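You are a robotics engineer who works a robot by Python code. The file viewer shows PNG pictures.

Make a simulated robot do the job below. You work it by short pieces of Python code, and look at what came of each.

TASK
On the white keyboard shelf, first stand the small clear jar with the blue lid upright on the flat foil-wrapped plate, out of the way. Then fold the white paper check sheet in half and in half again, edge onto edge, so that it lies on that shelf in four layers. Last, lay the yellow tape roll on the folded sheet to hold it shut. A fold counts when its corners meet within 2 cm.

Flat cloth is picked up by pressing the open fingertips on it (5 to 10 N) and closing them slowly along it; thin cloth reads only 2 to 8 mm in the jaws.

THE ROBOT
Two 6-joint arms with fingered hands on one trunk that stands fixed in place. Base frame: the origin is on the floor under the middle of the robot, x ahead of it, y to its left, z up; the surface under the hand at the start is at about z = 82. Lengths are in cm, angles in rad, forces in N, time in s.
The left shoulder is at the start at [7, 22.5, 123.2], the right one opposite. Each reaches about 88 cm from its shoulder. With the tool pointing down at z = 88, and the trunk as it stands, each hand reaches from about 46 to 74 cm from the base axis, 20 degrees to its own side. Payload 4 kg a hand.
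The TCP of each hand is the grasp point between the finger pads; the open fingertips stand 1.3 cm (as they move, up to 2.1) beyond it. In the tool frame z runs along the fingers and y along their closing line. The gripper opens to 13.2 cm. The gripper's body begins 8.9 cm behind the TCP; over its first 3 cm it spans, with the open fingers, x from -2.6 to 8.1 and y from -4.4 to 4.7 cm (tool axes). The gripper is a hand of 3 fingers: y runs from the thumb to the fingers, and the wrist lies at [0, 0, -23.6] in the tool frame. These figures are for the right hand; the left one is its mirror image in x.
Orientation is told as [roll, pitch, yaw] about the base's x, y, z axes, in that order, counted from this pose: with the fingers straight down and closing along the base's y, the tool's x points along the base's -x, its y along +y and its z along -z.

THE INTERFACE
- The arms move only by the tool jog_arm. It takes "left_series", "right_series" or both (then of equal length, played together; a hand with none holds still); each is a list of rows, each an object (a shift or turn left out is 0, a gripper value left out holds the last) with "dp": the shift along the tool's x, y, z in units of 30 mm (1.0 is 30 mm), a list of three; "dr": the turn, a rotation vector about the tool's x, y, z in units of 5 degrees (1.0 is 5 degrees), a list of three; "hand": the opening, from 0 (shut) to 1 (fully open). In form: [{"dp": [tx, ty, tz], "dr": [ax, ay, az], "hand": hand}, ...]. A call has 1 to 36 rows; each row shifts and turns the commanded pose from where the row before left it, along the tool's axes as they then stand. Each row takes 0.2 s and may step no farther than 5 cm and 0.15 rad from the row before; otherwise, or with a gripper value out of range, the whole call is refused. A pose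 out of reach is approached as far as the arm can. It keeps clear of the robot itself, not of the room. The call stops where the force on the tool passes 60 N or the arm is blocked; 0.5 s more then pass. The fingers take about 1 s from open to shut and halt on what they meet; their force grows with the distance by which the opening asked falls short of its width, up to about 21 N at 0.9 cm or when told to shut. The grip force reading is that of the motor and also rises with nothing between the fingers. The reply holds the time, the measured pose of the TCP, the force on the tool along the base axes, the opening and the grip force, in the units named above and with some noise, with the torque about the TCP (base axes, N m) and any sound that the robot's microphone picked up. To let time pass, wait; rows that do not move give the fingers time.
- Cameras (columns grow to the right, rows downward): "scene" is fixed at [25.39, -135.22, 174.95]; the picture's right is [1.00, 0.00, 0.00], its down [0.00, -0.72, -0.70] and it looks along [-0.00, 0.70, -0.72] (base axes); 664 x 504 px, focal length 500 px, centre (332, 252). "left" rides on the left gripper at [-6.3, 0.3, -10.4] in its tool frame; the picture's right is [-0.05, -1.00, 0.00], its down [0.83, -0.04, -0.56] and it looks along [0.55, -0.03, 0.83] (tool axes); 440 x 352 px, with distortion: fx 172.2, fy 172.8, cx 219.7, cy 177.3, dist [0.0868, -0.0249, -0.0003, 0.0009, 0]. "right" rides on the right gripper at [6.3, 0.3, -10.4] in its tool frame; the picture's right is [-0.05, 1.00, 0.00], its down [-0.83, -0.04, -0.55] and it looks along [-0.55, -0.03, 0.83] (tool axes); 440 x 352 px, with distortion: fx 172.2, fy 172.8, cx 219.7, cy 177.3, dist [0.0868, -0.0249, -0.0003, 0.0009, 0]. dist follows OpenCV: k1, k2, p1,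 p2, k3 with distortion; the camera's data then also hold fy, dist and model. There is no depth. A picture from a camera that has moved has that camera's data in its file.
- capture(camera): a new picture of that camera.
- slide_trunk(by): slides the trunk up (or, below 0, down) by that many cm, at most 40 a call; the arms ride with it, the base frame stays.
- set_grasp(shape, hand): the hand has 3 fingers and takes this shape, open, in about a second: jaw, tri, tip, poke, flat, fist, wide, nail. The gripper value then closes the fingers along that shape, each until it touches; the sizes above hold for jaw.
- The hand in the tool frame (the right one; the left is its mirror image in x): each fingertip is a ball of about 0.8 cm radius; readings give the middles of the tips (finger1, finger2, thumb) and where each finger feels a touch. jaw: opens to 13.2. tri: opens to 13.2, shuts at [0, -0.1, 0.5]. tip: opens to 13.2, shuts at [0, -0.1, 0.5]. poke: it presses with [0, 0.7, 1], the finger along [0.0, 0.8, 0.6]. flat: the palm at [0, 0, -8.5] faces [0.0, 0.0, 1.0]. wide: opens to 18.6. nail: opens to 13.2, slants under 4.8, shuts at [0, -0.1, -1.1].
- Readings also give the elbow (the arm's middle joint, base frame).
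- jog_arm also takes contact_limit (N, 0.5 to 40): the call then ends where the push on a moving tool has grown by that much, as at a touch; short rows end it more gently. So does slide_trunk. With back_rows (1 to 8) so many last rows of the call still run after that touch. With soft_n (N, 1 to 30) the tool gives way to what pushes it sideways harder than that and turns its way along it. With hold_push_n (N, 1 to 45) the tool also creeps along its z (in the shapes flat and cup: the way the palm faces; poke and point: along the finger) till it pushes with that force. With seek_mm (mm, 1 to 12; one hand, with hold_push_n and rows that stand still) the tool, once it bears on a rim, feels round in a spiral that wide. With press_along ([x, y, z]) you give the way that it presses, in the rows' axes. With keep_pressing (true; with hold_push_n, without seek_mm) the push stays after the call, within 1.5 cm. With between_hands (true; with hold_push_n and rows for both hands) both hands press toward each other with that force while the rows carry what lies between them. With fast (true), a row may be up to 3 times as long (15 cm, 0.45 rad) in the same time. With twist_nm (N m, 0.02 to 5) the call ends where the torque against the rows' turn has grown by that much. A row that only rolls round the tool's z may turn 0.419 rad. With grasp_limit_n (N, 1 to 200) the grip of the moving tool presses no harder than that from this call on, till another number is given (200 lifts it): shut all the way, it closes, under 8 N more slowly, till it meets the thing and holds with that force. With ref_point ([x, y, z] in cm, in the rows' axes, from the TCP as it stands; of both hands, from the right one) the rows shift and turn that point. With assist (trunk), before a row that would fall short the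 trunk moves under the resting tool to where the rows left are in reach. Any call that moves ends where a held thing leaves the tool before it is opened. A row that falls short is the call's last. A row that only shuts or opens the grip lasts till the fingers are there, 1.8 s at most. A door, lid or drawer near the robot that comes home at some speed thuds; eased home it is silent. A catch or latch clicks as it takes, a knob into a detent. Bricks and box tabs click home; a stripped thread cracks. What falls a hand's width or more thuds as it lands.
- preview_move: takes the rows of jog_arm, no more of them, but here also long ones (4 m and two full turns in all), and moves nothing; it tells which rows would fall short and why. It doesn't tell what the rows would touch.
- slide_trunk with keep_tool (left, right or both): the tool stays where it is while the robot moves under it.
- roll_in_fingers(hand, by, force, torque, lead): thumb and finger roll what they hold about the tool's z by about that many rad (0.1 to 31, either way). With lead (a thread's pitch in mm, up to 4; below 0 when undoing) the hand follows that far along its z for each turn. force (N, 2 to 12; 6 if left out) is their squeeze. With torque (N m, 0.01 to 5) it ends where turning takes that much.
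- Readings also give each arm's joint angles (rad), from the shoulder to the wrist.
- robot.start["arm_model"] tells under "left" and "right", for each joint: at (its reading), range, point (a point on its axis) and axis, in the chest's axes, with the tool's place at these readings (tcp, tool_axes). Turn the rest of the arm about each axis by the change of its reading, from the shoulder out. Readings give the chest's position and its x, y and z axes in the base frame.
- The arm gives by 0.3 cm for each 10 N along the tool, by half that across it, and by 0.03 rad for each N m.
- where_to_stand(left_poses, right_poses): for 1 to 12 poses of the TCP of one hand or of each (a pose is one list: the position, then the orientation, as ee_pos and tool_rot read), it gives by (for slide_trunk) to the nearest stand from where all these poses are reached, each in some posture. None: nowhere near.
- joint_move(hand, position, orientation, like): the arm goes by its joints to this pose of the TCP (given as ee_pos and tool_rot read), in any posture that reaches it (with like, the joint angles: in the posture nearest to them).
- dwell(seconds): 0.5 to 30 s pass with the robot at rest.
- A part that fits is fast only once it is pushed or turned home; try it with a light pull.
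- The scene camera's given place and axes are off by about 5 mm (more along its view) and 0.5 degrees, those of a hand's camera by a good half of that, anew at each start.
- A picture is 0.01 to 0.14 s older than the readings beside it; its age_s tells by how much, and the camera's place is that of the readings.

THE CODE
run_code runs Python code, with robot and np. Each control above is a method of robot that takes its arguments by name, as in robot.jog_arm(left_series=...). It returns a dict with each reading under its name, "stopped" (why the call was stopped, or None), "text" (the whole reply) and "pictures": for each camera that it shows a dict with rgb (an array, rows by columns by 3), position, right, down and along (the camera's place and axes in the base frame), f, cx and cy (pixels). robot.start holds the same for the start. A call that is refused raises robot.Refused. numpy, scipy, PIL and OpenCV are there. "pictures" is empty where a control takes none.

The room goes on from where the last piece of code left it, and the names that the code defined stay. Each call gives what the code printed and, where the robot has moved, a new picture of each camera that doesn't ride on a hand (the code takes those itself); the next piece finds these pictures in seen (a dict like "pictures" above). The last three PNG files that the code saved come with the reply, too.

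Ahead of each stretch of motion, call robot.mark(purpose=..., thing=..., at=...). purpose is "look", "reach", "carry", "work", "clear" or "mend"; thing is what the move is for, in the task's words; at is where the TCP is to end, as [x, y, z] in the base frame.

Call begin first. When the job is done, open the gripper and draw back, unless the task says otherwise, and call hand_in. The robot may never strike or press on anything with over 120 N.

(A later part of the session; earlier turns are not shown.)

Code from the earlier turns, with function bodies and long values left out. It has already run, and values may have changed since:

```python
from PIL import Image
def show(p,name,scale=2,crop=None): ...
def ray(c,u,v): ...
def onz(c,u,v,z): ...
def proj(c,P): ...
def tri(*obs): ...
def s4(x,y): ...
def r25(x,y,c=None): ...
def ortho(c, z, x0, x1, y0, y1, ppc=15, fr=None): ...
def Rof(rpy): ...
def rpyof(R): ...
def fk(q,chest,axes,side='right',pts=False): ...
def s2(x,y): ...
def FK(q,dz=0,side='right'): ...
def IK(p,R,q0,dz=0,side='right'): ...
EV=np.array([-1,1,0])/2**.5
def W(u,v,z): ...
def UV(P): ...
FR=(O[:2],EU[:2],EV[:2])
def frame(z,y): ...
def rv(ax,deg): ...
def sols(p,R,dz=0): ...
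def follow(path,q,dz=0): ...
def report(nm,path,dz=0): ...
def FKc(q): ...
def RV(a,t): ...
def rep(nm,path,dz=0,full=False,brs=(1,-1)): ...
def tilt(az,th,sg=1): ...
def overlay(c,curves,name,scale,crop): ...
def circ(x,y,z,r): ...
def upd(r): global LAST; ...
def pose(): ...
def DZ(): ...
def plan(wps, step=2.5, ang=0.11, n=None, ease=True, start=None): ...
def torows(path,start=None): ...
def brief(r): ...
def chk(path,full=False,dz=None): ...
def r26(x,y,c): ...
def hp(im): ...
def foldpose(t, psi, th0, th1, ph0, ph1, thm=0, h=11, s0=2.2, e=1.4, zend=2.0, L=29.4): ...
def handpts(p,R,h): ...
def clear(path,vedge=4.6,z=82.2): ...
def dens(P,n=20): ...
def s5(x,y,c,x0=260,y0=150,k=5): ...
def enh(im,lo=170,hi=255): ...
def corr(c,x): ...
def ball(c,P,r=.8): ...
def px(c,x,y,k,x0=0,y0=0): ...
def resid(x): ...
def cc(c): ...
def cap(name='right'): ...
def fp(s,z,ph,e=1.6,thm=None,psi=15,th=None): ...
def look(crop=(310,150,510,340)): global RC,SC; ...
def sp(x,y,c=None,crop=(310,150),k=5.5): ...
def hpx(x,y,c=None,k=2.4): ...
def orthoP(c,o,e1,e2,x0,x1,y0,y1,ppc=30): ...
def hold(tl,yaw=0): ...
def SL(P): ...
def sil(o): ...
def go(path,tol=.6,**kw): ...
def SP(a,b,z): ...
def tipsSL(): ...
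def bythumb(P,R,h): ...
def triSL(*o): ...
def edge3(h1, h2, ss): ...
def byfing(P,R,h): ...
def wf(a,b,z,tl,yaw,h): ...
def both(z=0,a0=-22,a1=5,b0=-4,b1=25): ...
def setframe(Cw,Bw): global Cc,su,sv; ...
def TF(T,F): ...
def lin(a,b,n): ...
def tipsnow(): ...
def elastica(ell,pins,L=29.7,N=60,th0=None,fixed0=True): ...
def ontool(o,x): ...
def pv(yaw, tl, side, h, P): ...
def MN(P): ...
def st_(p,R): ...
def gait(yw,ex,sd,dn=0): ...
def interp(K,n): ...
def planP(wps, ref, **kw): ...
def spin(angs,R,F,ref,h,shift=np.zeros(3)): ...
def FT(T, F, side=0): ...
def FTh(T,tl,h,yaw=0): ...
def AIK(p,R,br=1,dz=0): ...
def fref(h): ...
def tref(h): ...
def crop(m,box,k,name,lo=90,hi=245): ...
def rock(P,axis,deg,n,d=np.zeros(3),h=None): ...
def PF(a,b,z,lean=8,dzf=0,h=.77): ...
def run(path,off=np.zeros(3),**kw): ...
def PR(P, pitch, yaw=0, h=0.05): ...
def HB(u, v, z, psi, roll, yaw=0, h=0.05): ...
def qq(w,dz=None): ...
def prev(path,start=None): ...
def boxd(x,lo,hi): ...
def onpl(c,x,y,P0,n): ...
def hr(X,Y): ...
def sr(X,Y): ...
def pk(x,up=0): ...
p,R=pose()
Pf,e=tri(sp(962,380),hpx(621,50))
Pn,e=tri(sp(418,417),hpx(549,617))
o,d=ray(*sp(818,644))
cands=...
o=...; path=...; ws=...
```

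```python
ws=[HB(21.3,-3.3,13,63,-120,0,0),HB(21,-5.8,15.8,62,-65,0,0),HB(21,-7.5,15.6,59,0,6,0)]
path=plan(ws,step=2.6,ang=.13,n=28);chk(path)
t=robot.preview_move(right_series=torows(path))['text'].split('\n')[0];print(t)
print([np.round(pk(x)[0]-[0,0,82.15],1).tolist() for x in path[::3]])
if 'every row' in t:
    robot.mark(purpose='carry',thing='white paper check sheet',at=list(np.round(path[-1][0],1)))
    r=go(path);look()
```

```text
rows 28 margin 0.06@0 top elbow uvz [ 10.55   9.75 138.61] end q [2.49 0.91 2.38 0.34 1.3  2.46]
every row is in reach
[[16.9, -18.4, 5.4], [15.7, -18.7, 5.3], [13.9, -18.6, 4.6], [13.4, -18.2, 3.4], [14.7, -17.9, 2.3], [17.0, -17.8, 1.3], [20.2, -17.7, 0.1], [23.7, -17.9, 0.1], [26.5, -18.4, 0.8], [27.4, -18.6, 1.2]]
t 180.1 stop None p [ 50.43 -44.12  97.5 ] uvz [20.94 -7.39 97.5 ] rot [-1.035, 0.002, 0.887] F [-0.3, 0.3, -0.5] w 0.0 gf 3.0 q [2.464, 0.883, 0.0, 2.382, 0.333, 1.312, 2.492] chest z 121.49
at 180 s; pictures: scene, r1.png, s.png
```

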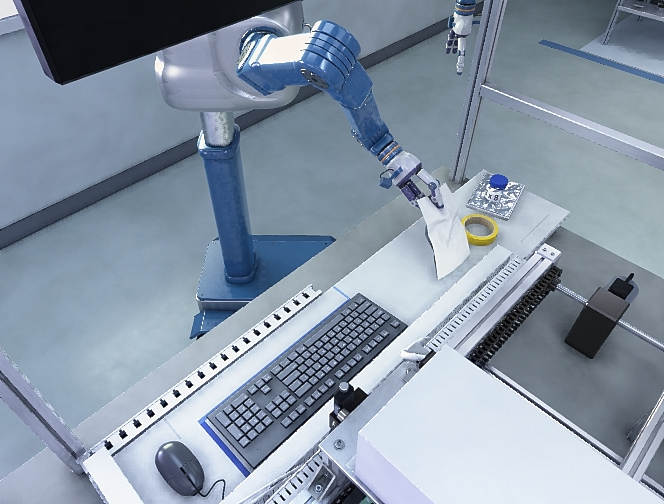

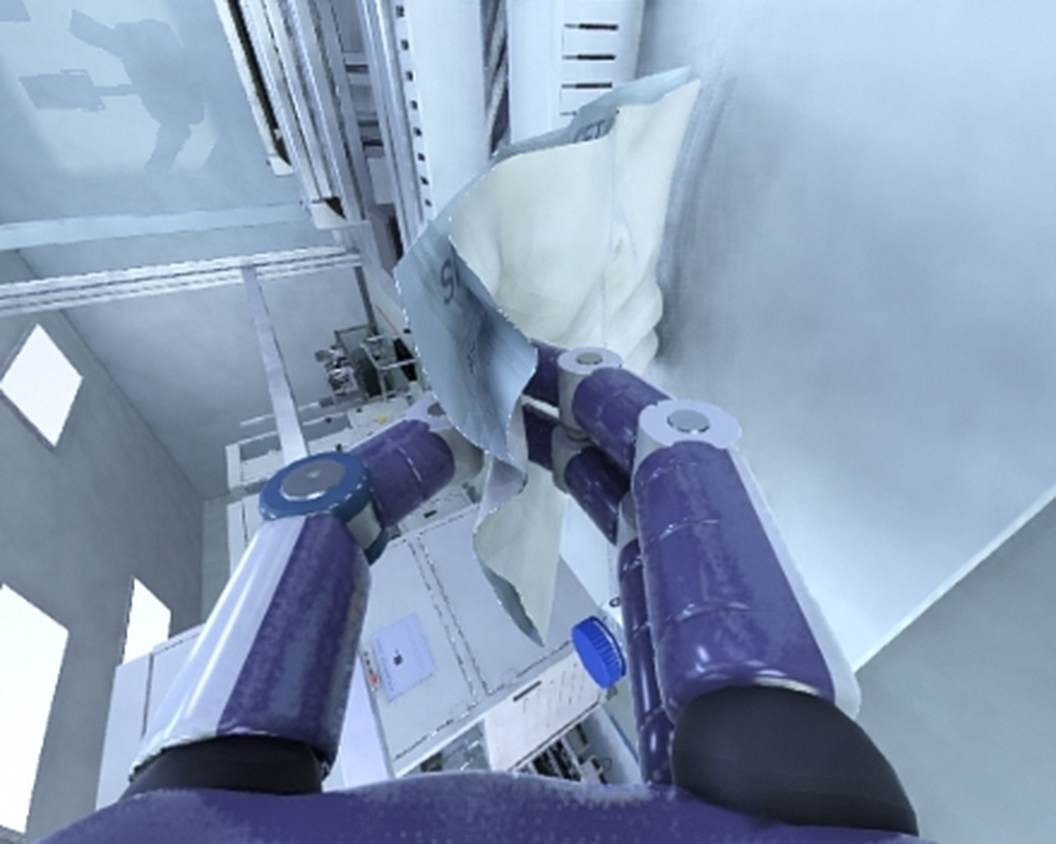

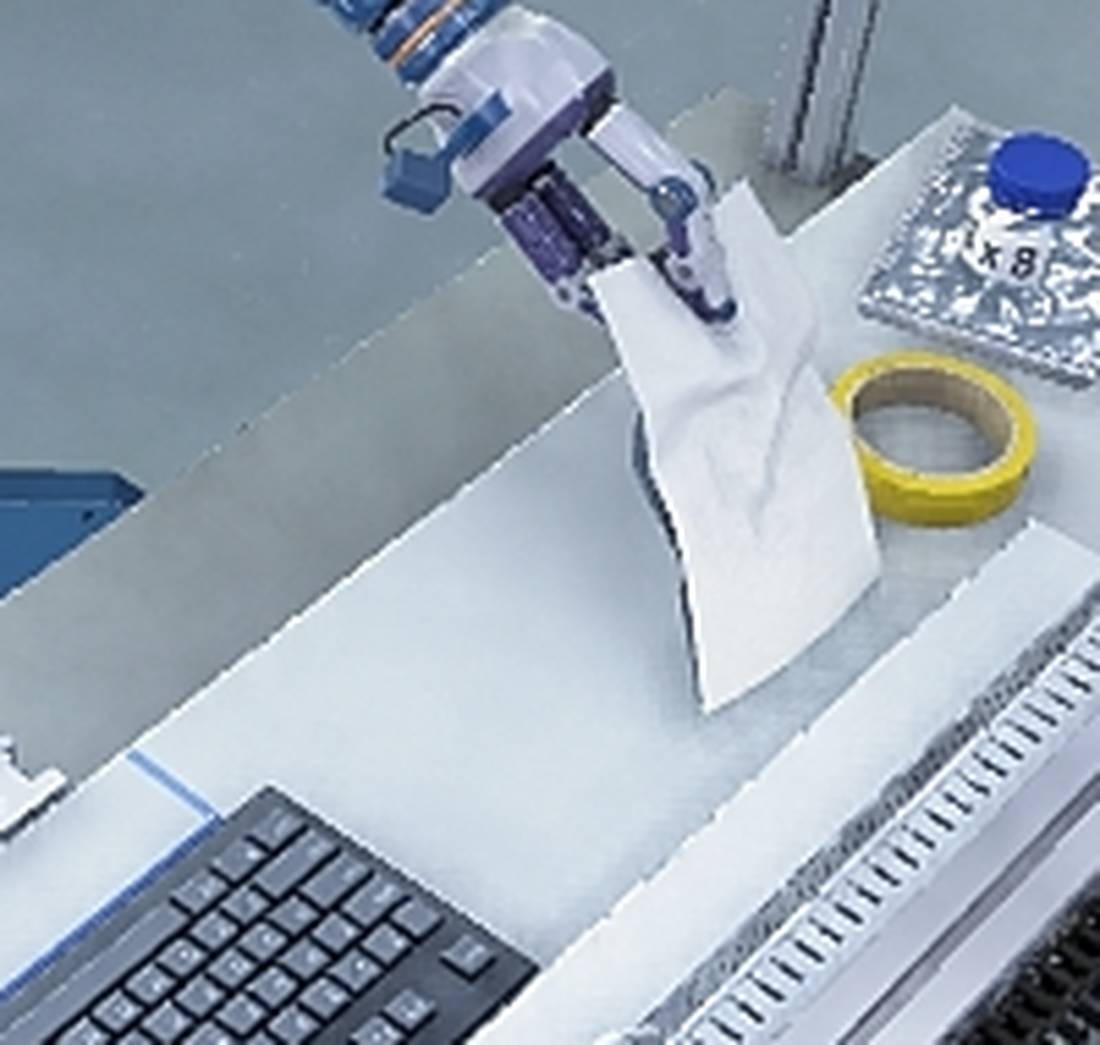

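```python
p,R=pose()
Pf,e=tri(sp(705,713),hpx(692,67));print(UV(Pf),R.T@(Pf-p),e)
Pn,e=tri(sp(746,180),hpx(542,645));print(UV(Pn),R.T@(Pn-p),e)
Pb,e=tri(sp(589,278),hpx(395,270));print(UV(Pb),R.T@(Pb-p),e)
o,d=ray(*sp(878,577))
for z in np.arange(82,85,.5):
    P=o+d*(z-o[2])/d[2];print(z,UV(P),round(np.linalg.norm(P-Pf),1),round(np.linalg.norm(P-Pn),1))
ws=[HB(20.8,-5.2,12.8,57,0,6,0),HB(20.4,-3.8,9.3,52,0,6,0),HB(20.2,-4.4,6.6,46,0,6,0),HB(20,-5.4,5.6,42,0,6,0)]
path=plan(ws,step=1.5,ang=.08);chk(path,full=True);prev(path)
```

```text
[ 13.29 -15.9   83.62] [ 8.44  8.02 13.7 ] [0.05, 0.05]
[28.67 -4.01 98.23] [-8.04  0.67 -2.6 ] [0.17, 0.17]
[ 15.64  -4.96 100.61] [ 5.03 -1.16 -4.12] [0.03, 0.03]
82.0 [ 27.16 -15.88  82.  ] 14.0 20.2
82.5 [ 26.68 -16.09  82.5 ] 13.4 19.9
83.0 [ 26.2  -16.29  83.  ] 12.9 19.7
83.5 [ 25.73 -16.5   83.5 ] 12.4 19.5
84.0 [ 25.25 -16.7   84.  ] 12.0 19.4
84.5 [ 24.78 -16.91  84.5 ] 11.6 19.2
[[  2.46   0.88   2.39   0.33   1.31   2.5    0.13   0.62   8.38 135.12]
 [  2.43   0.85   2.4    0.33   1.32   2.55   0.12   1.73   8.2  135.23]
 [  2.39   0.81   2.4    0.33   1.32   2.6    0.11   3.14   7.95 135.17]
 [  2.35   0.79   2.4    0.33   1.31   2.64   0.11   4.03   7.72 134.92]
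 [  2.32   0.78   2.4    0.33   1.29   2.67   0.11   4.74   7.49 134.56]
 [  2.29   0.76   2.38   0.33   1.26   2.69   0.13   5.49   7.27 134.19]
 [  2.28   0.77   2.35   0.35   1.18   2.67   0.16   5.32   7.13 133.84]
 [  2.28   0.79   2.31   0.37   1.11   2.63   0.21   4.71   7.01 133.42]
 [  2.29   0.83   2.26   0.41   1.02   2.56   0.25   3.5    7.04 133.19]
 [  2.3    0.84   2.25   0.43   1.     2.53   0.26   3.08   7.06 133.12]]
rows 10 margin 0.11@3 top elbow uvz [  1.73   8.2  135.23] end q [2.3  0.84 2.25 0.43 1.   2.53]
every row is in reach
at 180 s; pictures: scene
```

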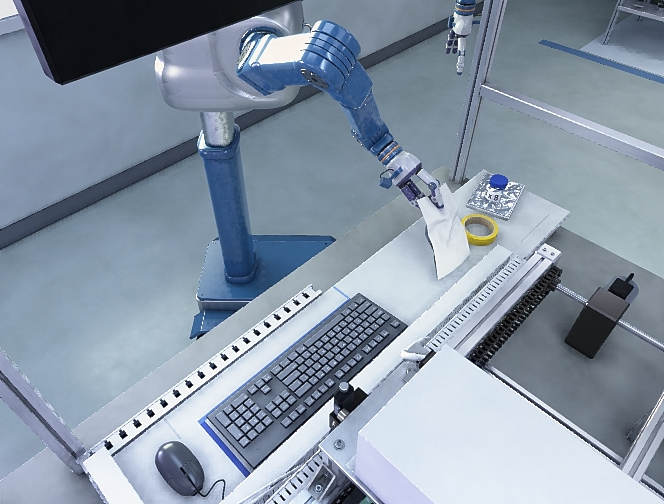

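```python
ws=[HB(20.8,-4.6,12.6,58,0,6,0),HB(20.4,-2.8,9.0,56,0,6,0),HB(20.2,-3.2,6.2,52,0,6,0),HB(20,-4.6,5.0,47,0,6,0)]
path=plan(ws,step=1.3,ang=.08);chk(path)
t=robot.preview_move(right_series=torows(path))['text'].split('\n')[0];print(t)
if 'every row' in t:
    robot.mark(purpose='work',thing='white paper check sheet',at=list(np.round(path[-1][0],1)))
    r=go(path);look()
```

```text
rows 13 margin 0.09@5 top elbow uvz [  2.88   8.06 135.33] end q [2.19 0.74 2.28 0.32 1.12 2.72]
every row is in reach
t 183.9 stop None p [ 47.8  -42.97  87.23] uvz [19.89 -4.72 87.23] rot [-0.823, -0.003, 0.893] F [-0.5, -1.1, 0.8] w 0.0 gf 3.3 q [2.197, 0.754, 0.0, 2.278, 0.312, 1.124, 2.716] chest z 121.49
at 184 s; pictures: scene, r1.png, s.png
```

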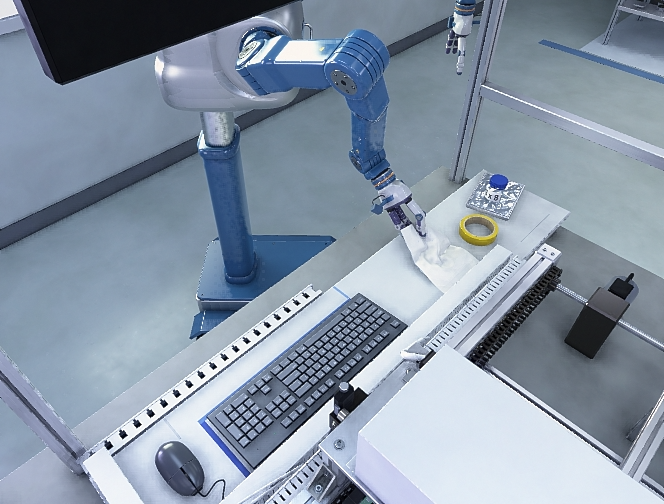

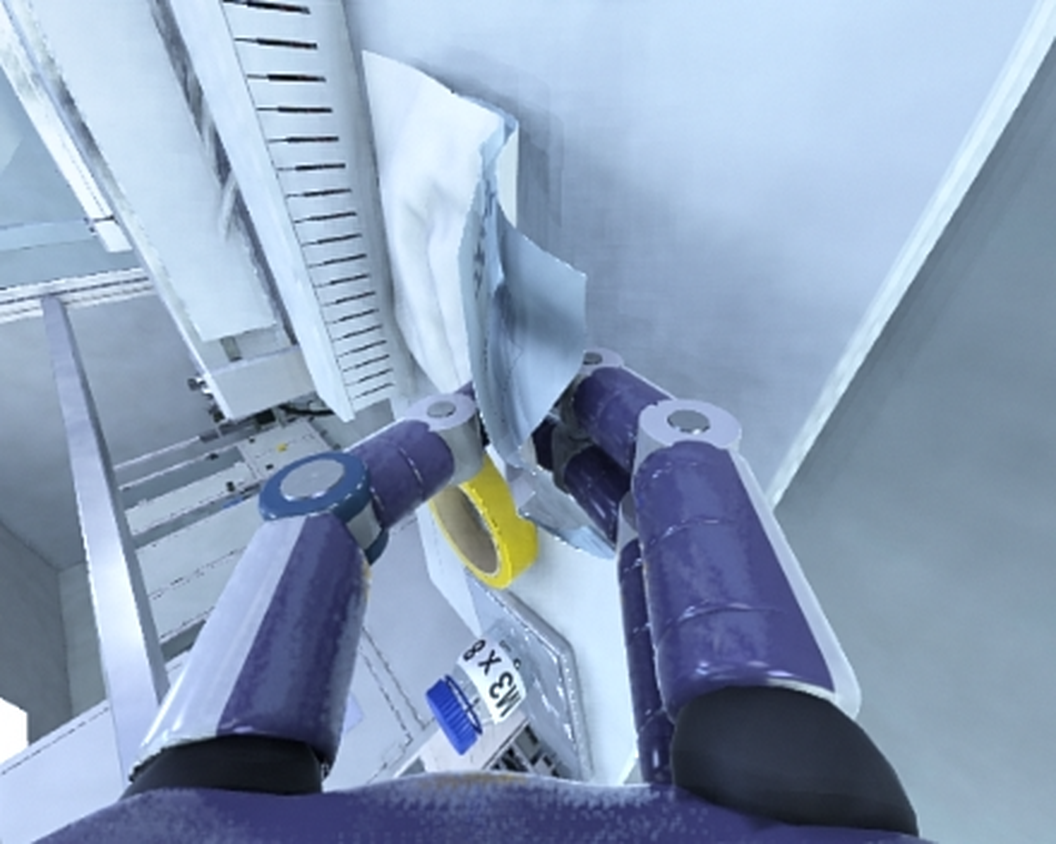

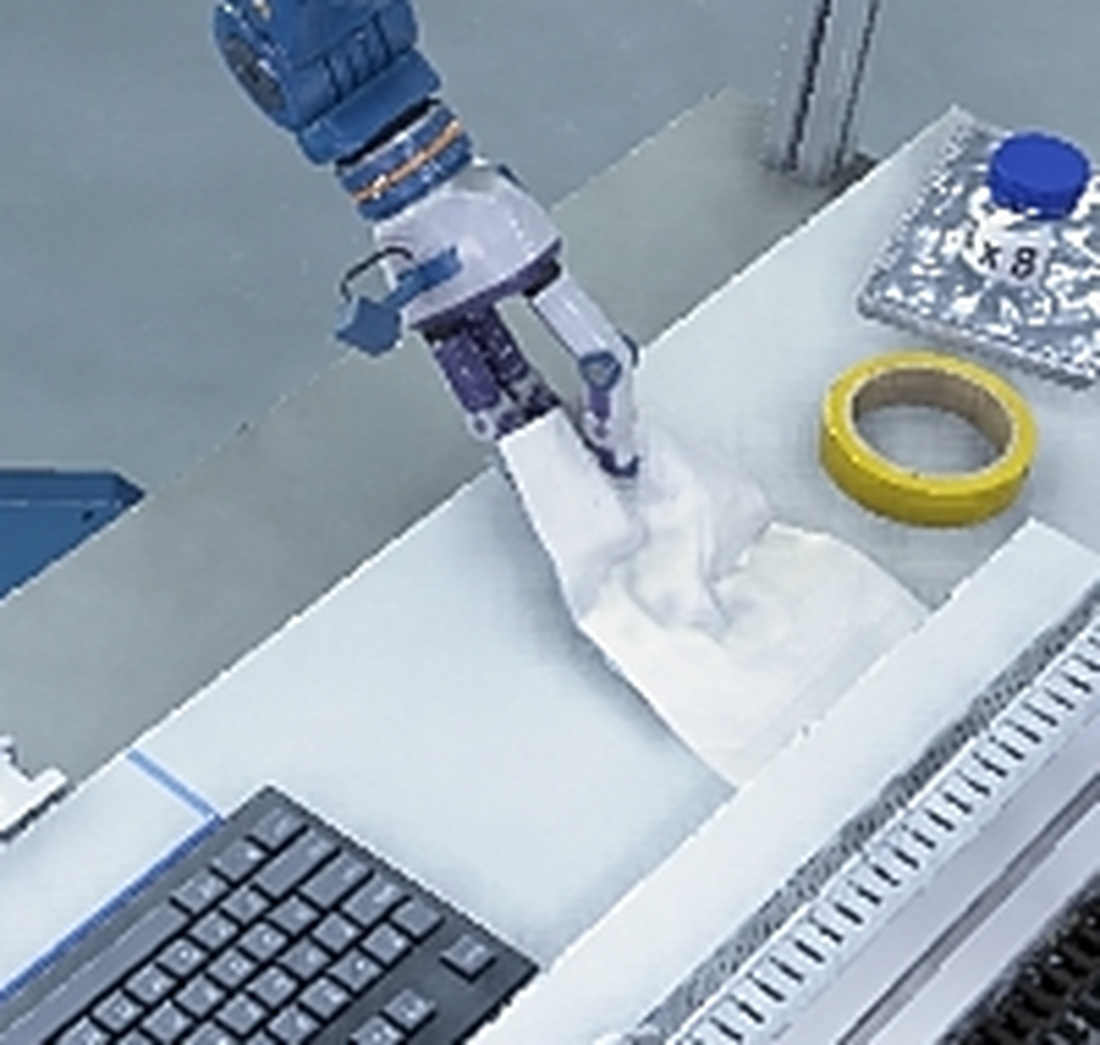

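```python
for z in (0,.5,1): print('far free',UV(onz(*hpx(362,50),82.15+z)),'rim kink',UV(onz(*sp(770,523),82.15+z)))
for nm,a,b in [('kink in',(583,622),(483,150)),('kink out',(583,622),(518,122)),('B',(498,441),(460,270))]:
    P,e=tri(sp(*a),hpx(*b));print(nm,UV(P),e)
setframe(W(28,-21,82.15),W(28,0,82.15))
Image.fromarray(np.hstack([ortho(c,82.15+.5,8,34,-24,4,24,FR) for c in (SC,RC)])).save('o1.png')
ims=[robot.capture(camera='scene')['pictures']['scene']['rgb'].astype(float) for i in range(6)]
crop(np.mean(ims,0),(390,210,495,300),10,'s.png',130,250)
```

```text
far free [ 11.97 -20.17  82.15] rim kink [ 26.4  -10.25  82.15]
far free [ 12.   -19.17  82.65] rim kink [ 25.92 -10.48  82.65]
far free [ 12.03 -18.17  83.15] rim kink [ 25.45 -10.72  83.15]
kink in [13.92 -8.94 84.13] [0.45, 0.45]
kink out [13.73 -8.58 83.48] [0.14, 0.14]
B [14.7  -2.21 90.12] [0.12, 0.12]
len 21.0 angle 0.0 [ 28.   -21.    82.15] [28.   -0.   82.15]
at 184 s; pictures: o1.png, s.png
```

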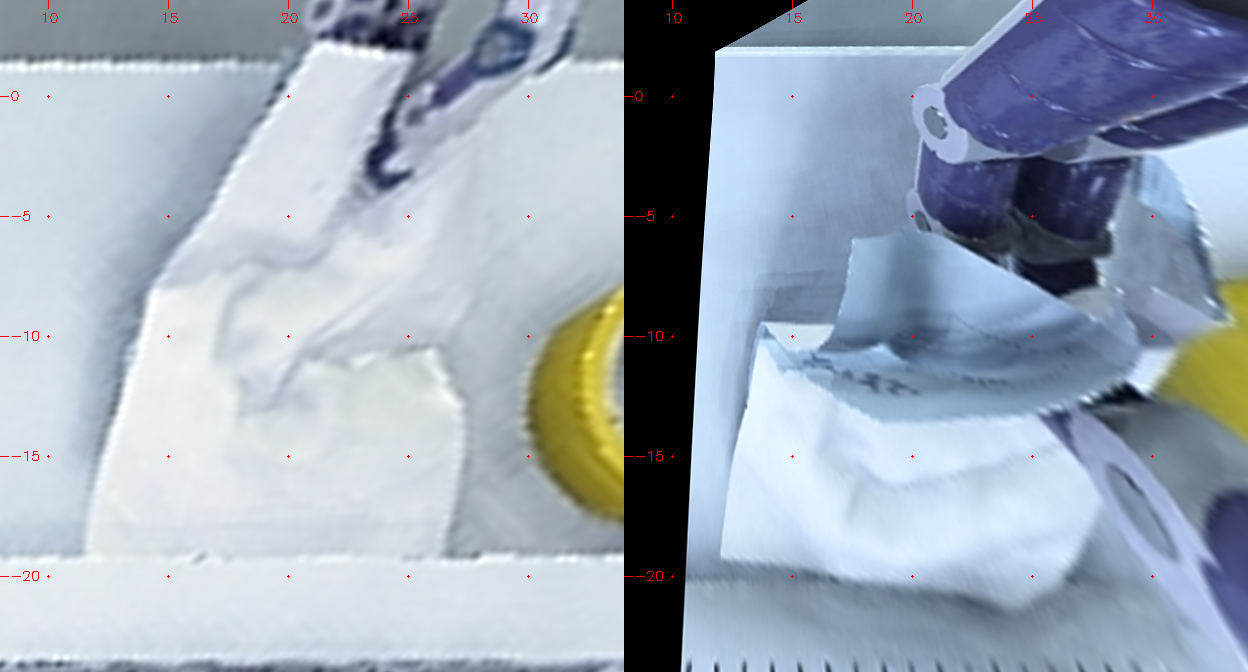

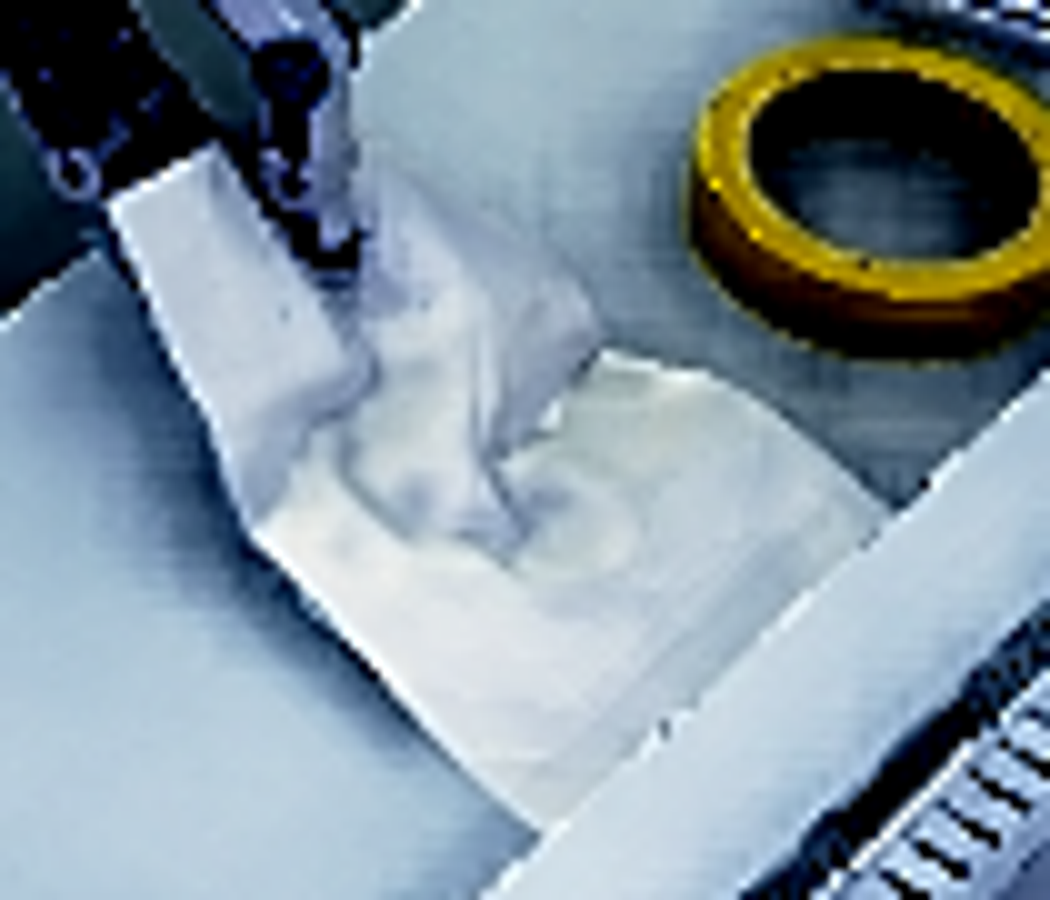

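```python
def HL(u,v,z,psi,yaw,lean,h=0):
    P,R,h=HB(u,v,z,psi,0,yaw,h);return (P,rv(EV,lean)@R,h)
ws=[HL(19.8,-7.2,6.4,30,3,-2,0),HL(19.6,-10.1,7.1,9,-1,-4,0),HL(19.4,-12.3,6.8,-4,-3,-4,0),HL(19.3,-13.8,6.1,-7,-4,-4,0)]
path=plan(ws,step=.9,ang=.07);chk(path)
t=robot.preview_move(right_series=torows(path))['text'].split('\n')[0];print(t)
if 'every row' in t:
    robot.mark(purpose='work',thing='white paper check sheet',at=list(np.round(path[-1][0],1)))
    r=go(path);look();Image.fromarray(np.hstack([ortho(c,82.15+.5,8,34,-24,4,24,FR) for c in (SC,RC)])).save('o1.png')
```

```text
rows 19 margin 0.07@18 top elbow uvz [  0.52   8.18 134.65] end q [2.15 0.75 1.25 2.79 0.9  0.45]
right hand would fall short: row 18 (row 18: joint 4 at its end (1 is at the shoulder); short by 0.4 cm and 0.017 rad; another posture of the arm reaches the last pose; with assist the robot looks for a place from which the rows are in reach)
at 184 s; pictures: scene
```

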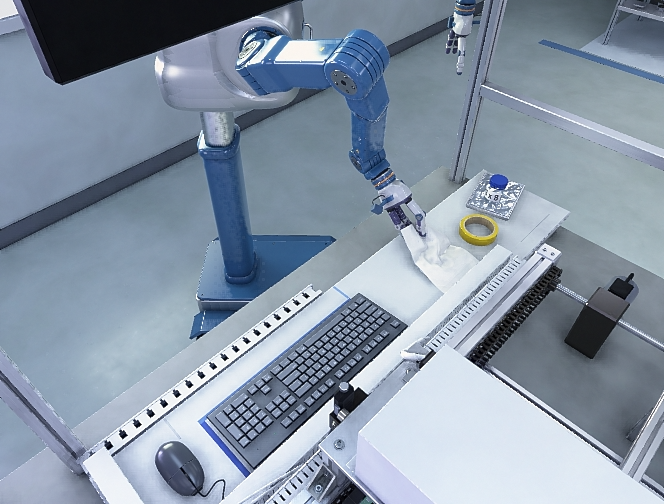

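```python
ws=[HL(19.8,-7.2,6.4,30,3,-2,0),HL(19.6,-10.1,7.1,10,-1,-3,0),HL(19.4,-12.3,6.8,-1,-3,-3,0),HL(19.3,-13.7,6.1,-4,-4,-3,0)]
path=plan(ws,step=.9,ang=.07);chk(path)
t=robot.preview_move(right_series=torows(path))['text'].split('\n')[0];print(t)
if 'every row' in t:
    robot.mark(purpose='work',thing='white paper check sheet',at=list(np.round(path[-1][0],1)))
    r=go(path);look();Image.fromarray(np.hstack([ortho(c,82.15+.5,8,34,-24,4,24,FR) for c in (SC,RC)])).save('o1.png')
```

```text
rows 18 margin 0.17@17 top elbow uvz [  0.19   8.36 134.85] end q [2.19 0.75 1.32 2.69 0.83 0.53]
every row is in reach
t 188.4 stop None p [ 53.76 -49.49  88.33] uvz [ 19.49 -13.54  88.33] rot [0.081, -0.055, 0.718] F [-0.6, 0.1, 1.6] w 0.0 gf 3.2 q [2.182, 0.747, 0.0, 1.316, 2.705, 0.834, 0.524] chest z 121.49
at 188 s; pictures: scene, r1.png, s.png, o1.png
```

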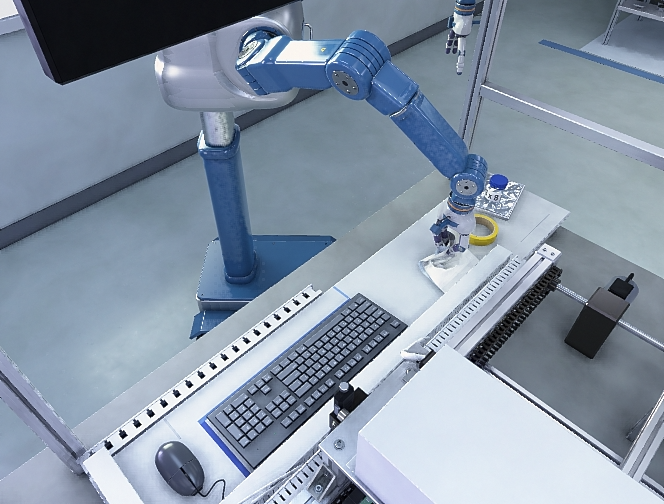

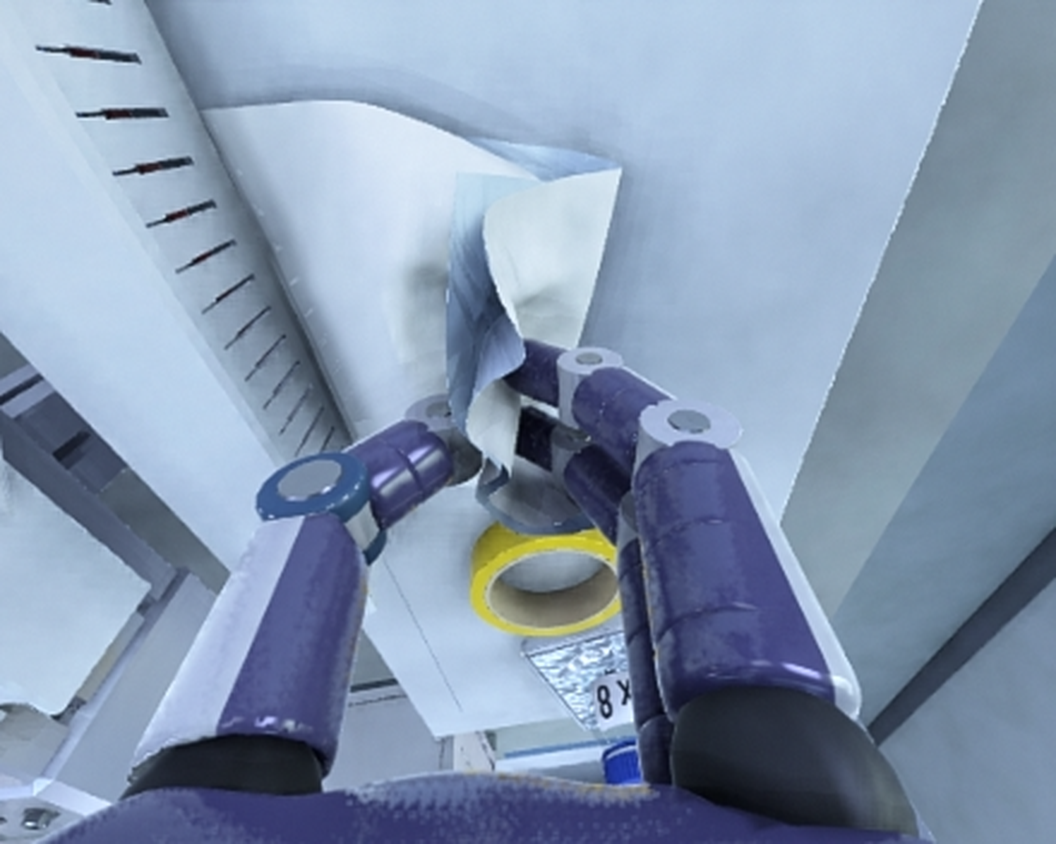

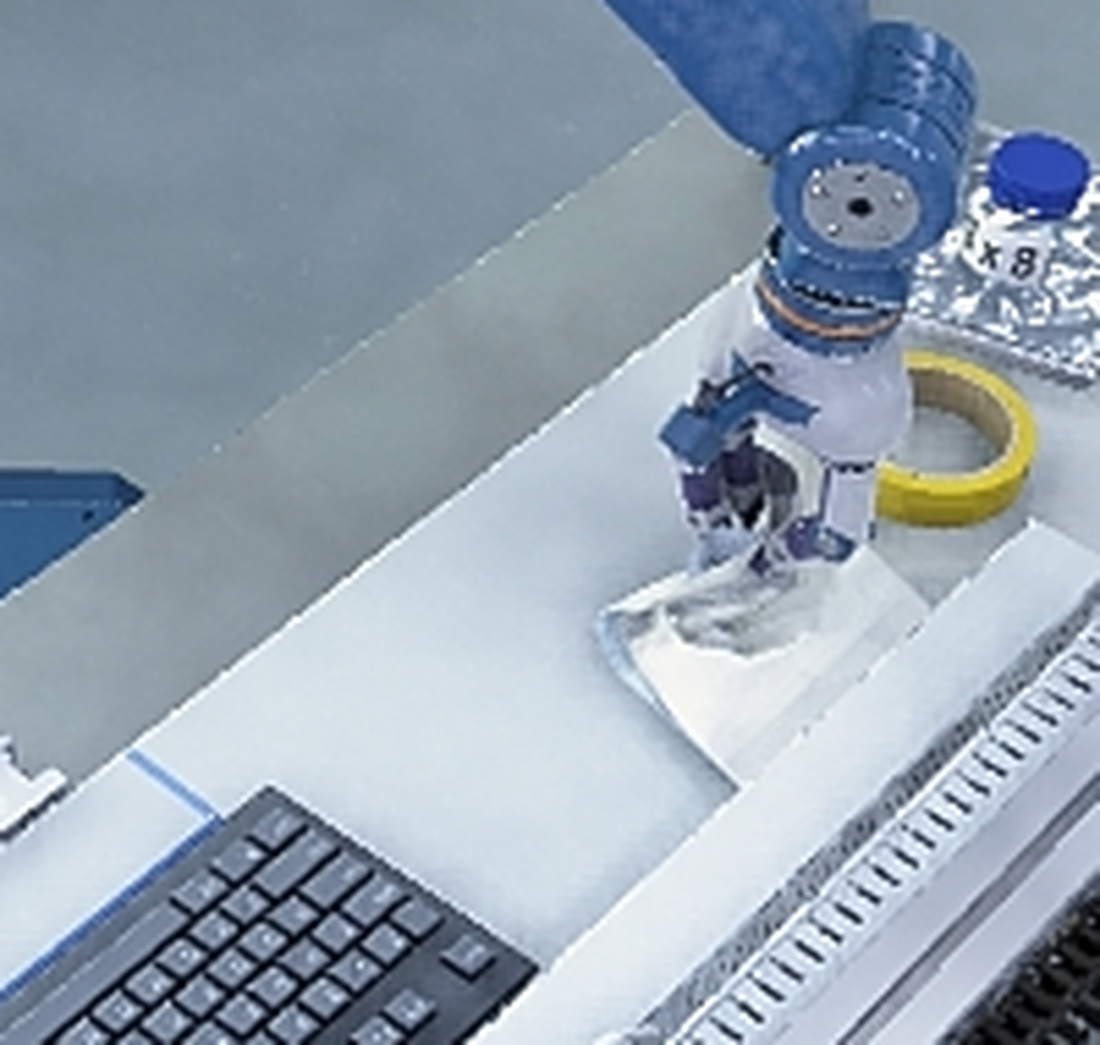

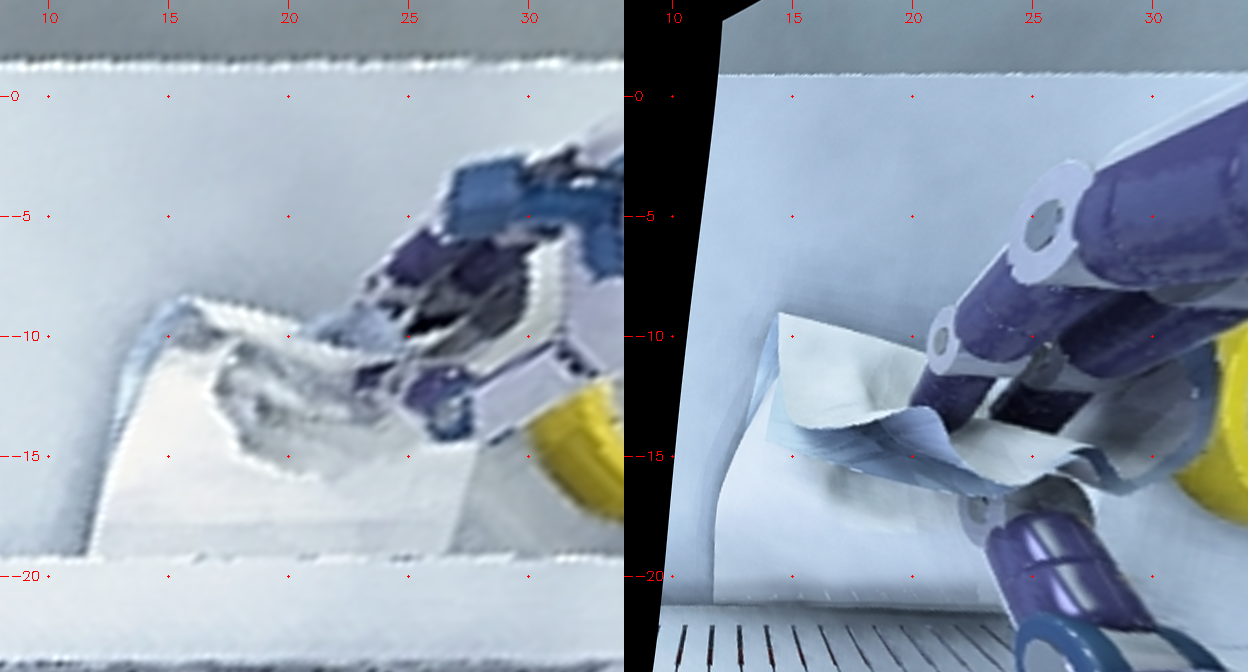

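```python
p,R=pose();F=p+R@fref(0);print(UV(F)-[0,0,82.15])
def FP(u,v,z,psi,yaw,h,lean=0):
    R=rv(EV,lean)@HB(0,0,0,psi,0,yaw)[1];return (W(u,v,82.15+z)-R@fref(h),R,h)
def planF(ws,ns,f0):
    o=[];a=np.array(f0,float)
    for w,n in zip(ws,ns):
        w=np.array(w,float)
        for k in range(1,n+1): o.append(FP(*(a+(w-a)*k/n)))
        a=w
    return o
f0=(19.55,-12.85,5.7,-4,-4,0,-3)
ws=[(19.55,-13.2,5.45,2,-4,.32,-2),(19.6,-14.4,4.5,24,-3,.32,0),(19.6,-15.5,3.4,30,-2,.2,0)]
path=planF(ws,[5,5,3],f0);chk(path);prev(path)
print([boxd(x,(0,-26,80),(31,-21,87.45)) for x in path]);print(np.round([x[2] for x in path],2))
```

```text
[ 19.58 -12.71   5.73]
rows 13 margin 0.18@0 top elbow uvz [  5.33   7.29 134.21] end q [2.25 0.75 1.72 1.16 0.51 1.95]
every row is in reach
[3.7, 2.9, 2.1, 1.5, 1.1, 1.1, 1.0, 1.0, 1.1, 1.2, 1.1, 1.0, 1.0]
[0.06 0.13 0.19 0.26 0.32 0.32 0.32 0.32 0.32 0.32 0.28 0.24 0.2 ]
at 188 s; pictures: scene
```

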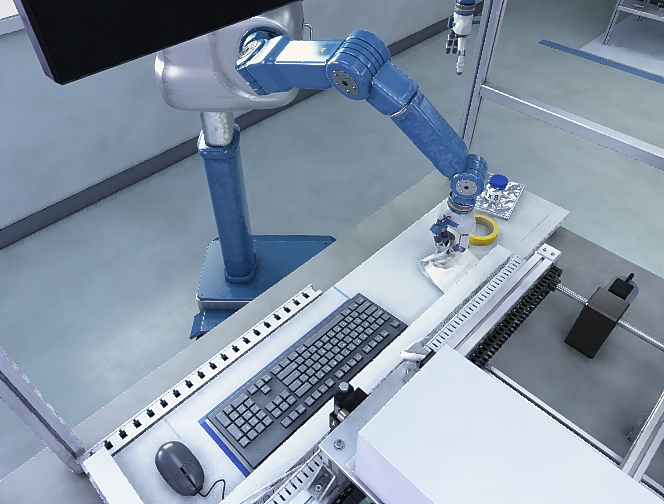

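```python
f0=(19.55,-12.75,5.7,-4,-4,0,-3)
path=planF(ws[:2],[5,5],f0)
robot.mark(purpose='work',thing='white paper check sheet',at=list(np.round(path[-1][0],1)))
r=go(path);p,R=pose();print([UV(p+R@np.array(t))-[0,0,82.15] for t in r['right_fingertips']])
def look2(z=.5):
    look();Image.fromarray(np.hstack([ortho(c,82.15+z,8,34,-24,4,24,FR) for c in (SC,RC)])).save('o1.png')
look2()
```

```text
t 190.9 stop None p [ 56.09 -51.82  88.21] uvz [ 19.49 -16.84  88.21] rot [-0.412, 0.007, 0.733] F [-1.1, 1.1, -0.1] w 4.21 gf 0.0 q [2.288, 0.757, 0.0, 1.662, 1.564, 0.506, 1.573] chest z 121.49
[array([ 18.42, -14.28,   4.37]), array([ 20.9 , -14.33,   4.38]), array([ 19.29, -19.74,   6.77])]
at 191 s; pictures: scene, r1.png, s.png, o1.png
```

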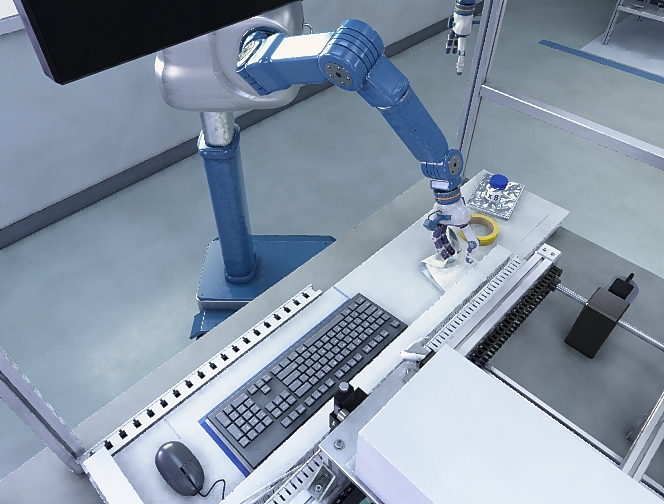

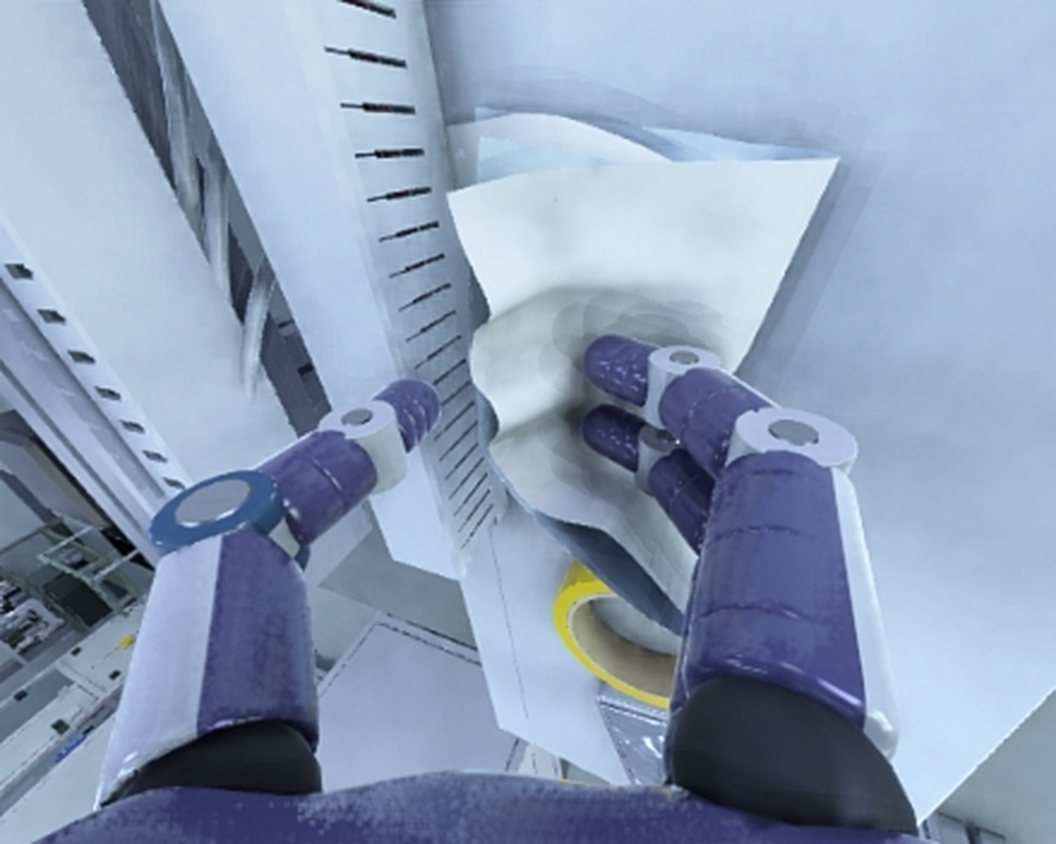

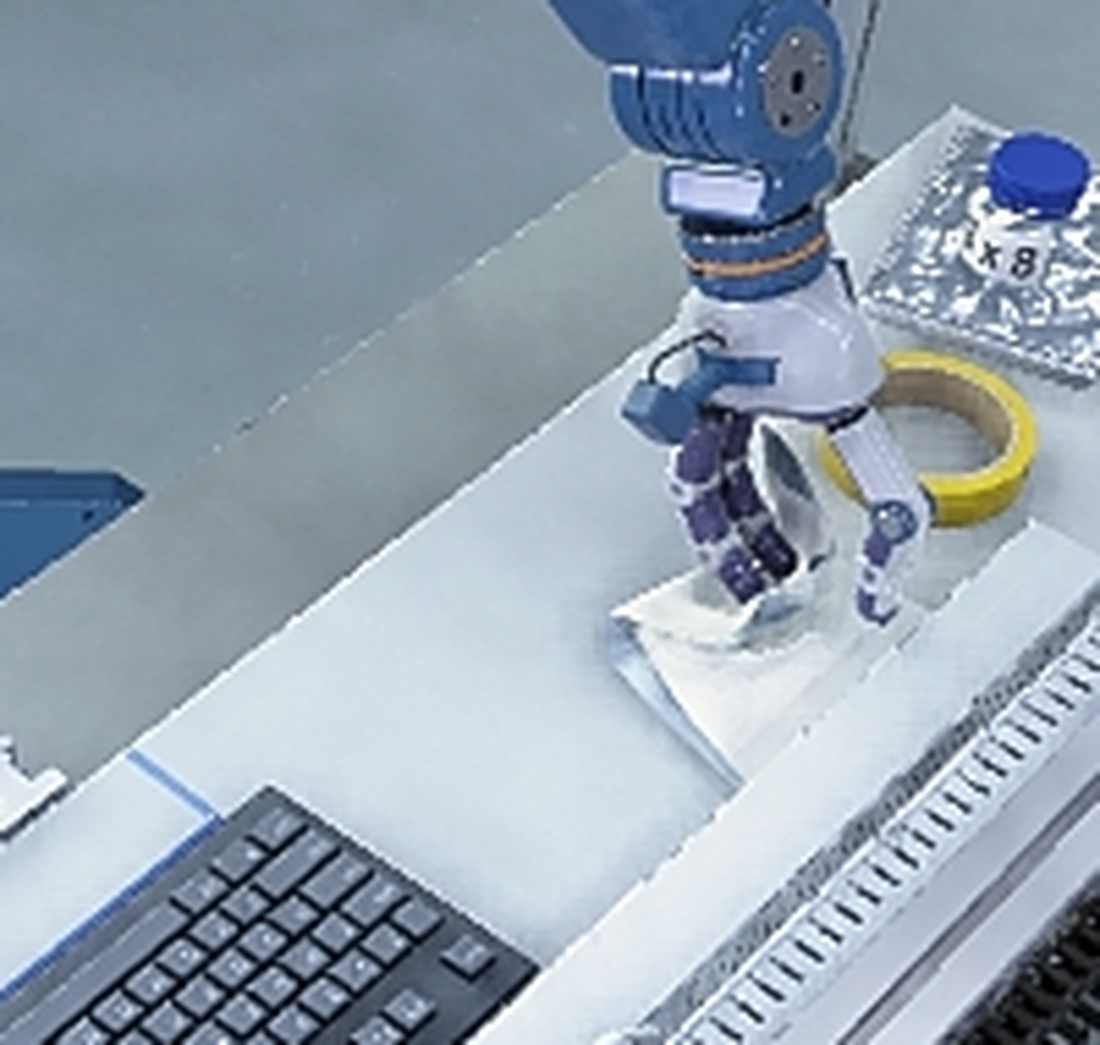

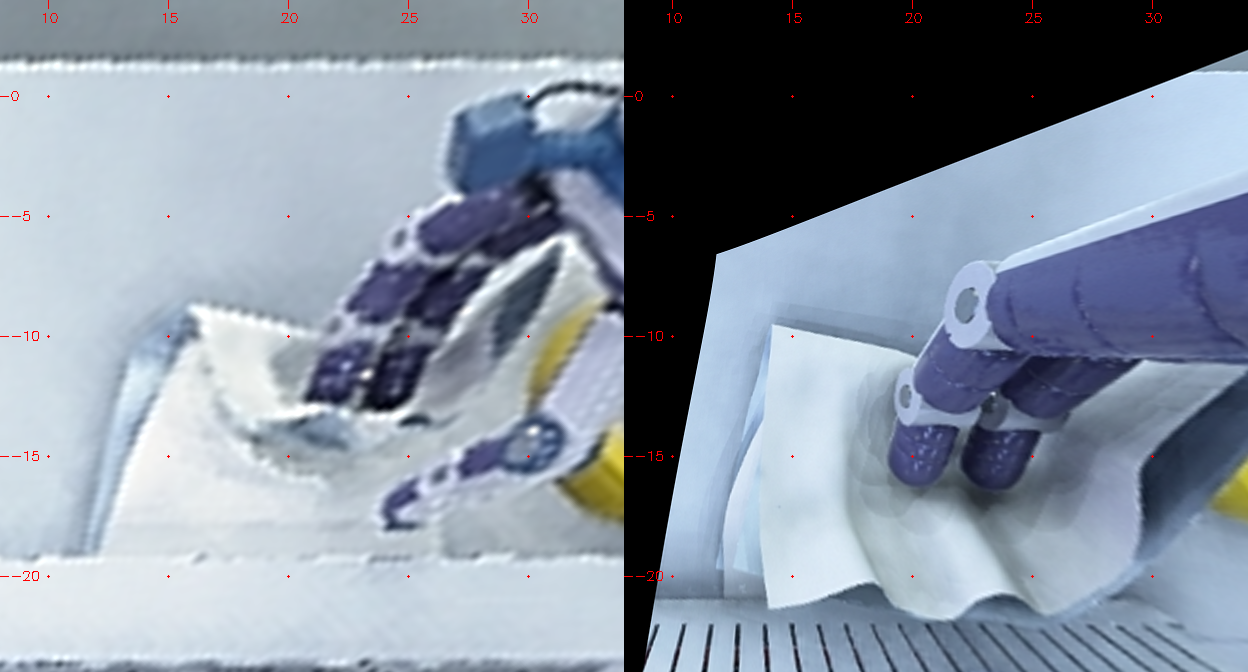

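```python
o,d=ray(*sp(764,418))
for z in np.arange(88,94,1.):
    P=o+d*(z-o[2])/d[2];print(UV(P)-[0,0,82.15],np.round((proj(RC,P[None])[0]+.5)*2.4),round(np.linalg.norm(P-W(26,-10.4,82.4)),1))
for nm,a,b in [('kink',(612,613),(840,158)),('A',(738,640),(447,193)),('lens',(825,552),(492,448))]:
    P,e=tri(sp(*a),hpx(*b));print(nm,UV(P)-[0,0,82.15],e)
ims=[robot.capture(camera='scene')['pictures']['scene']['rgb'].astype(float) for i in range(6)]
crop(np.mean(ims,0),(410,210,495,300),12,'s.png',90,250)
```

```text
[26.37 -8.73  5.85] [775. 640.] 5.9
[25.36 -9.25  6.85] [762. 644.] 6.7
[24.35 -9.77  7.85] [746. 650.] 7.8
[ 23.34 -10.29   8.85] [727. 656.] 9.0
[ 22.34 -10.81   9.85] [703. 665.] 10.3
[ 21.33 -11.33  10.85] [673. 675.] 11.6
kink [14.04 -9.81  2.76] [0.07, 0.07]
A [ 13.44 -16.77   6.89] [0.28, 0.28]
lens [ 19.54 -16.54   7.57] [0.06, 0.06]
at 191 s; pictures: s.png
```

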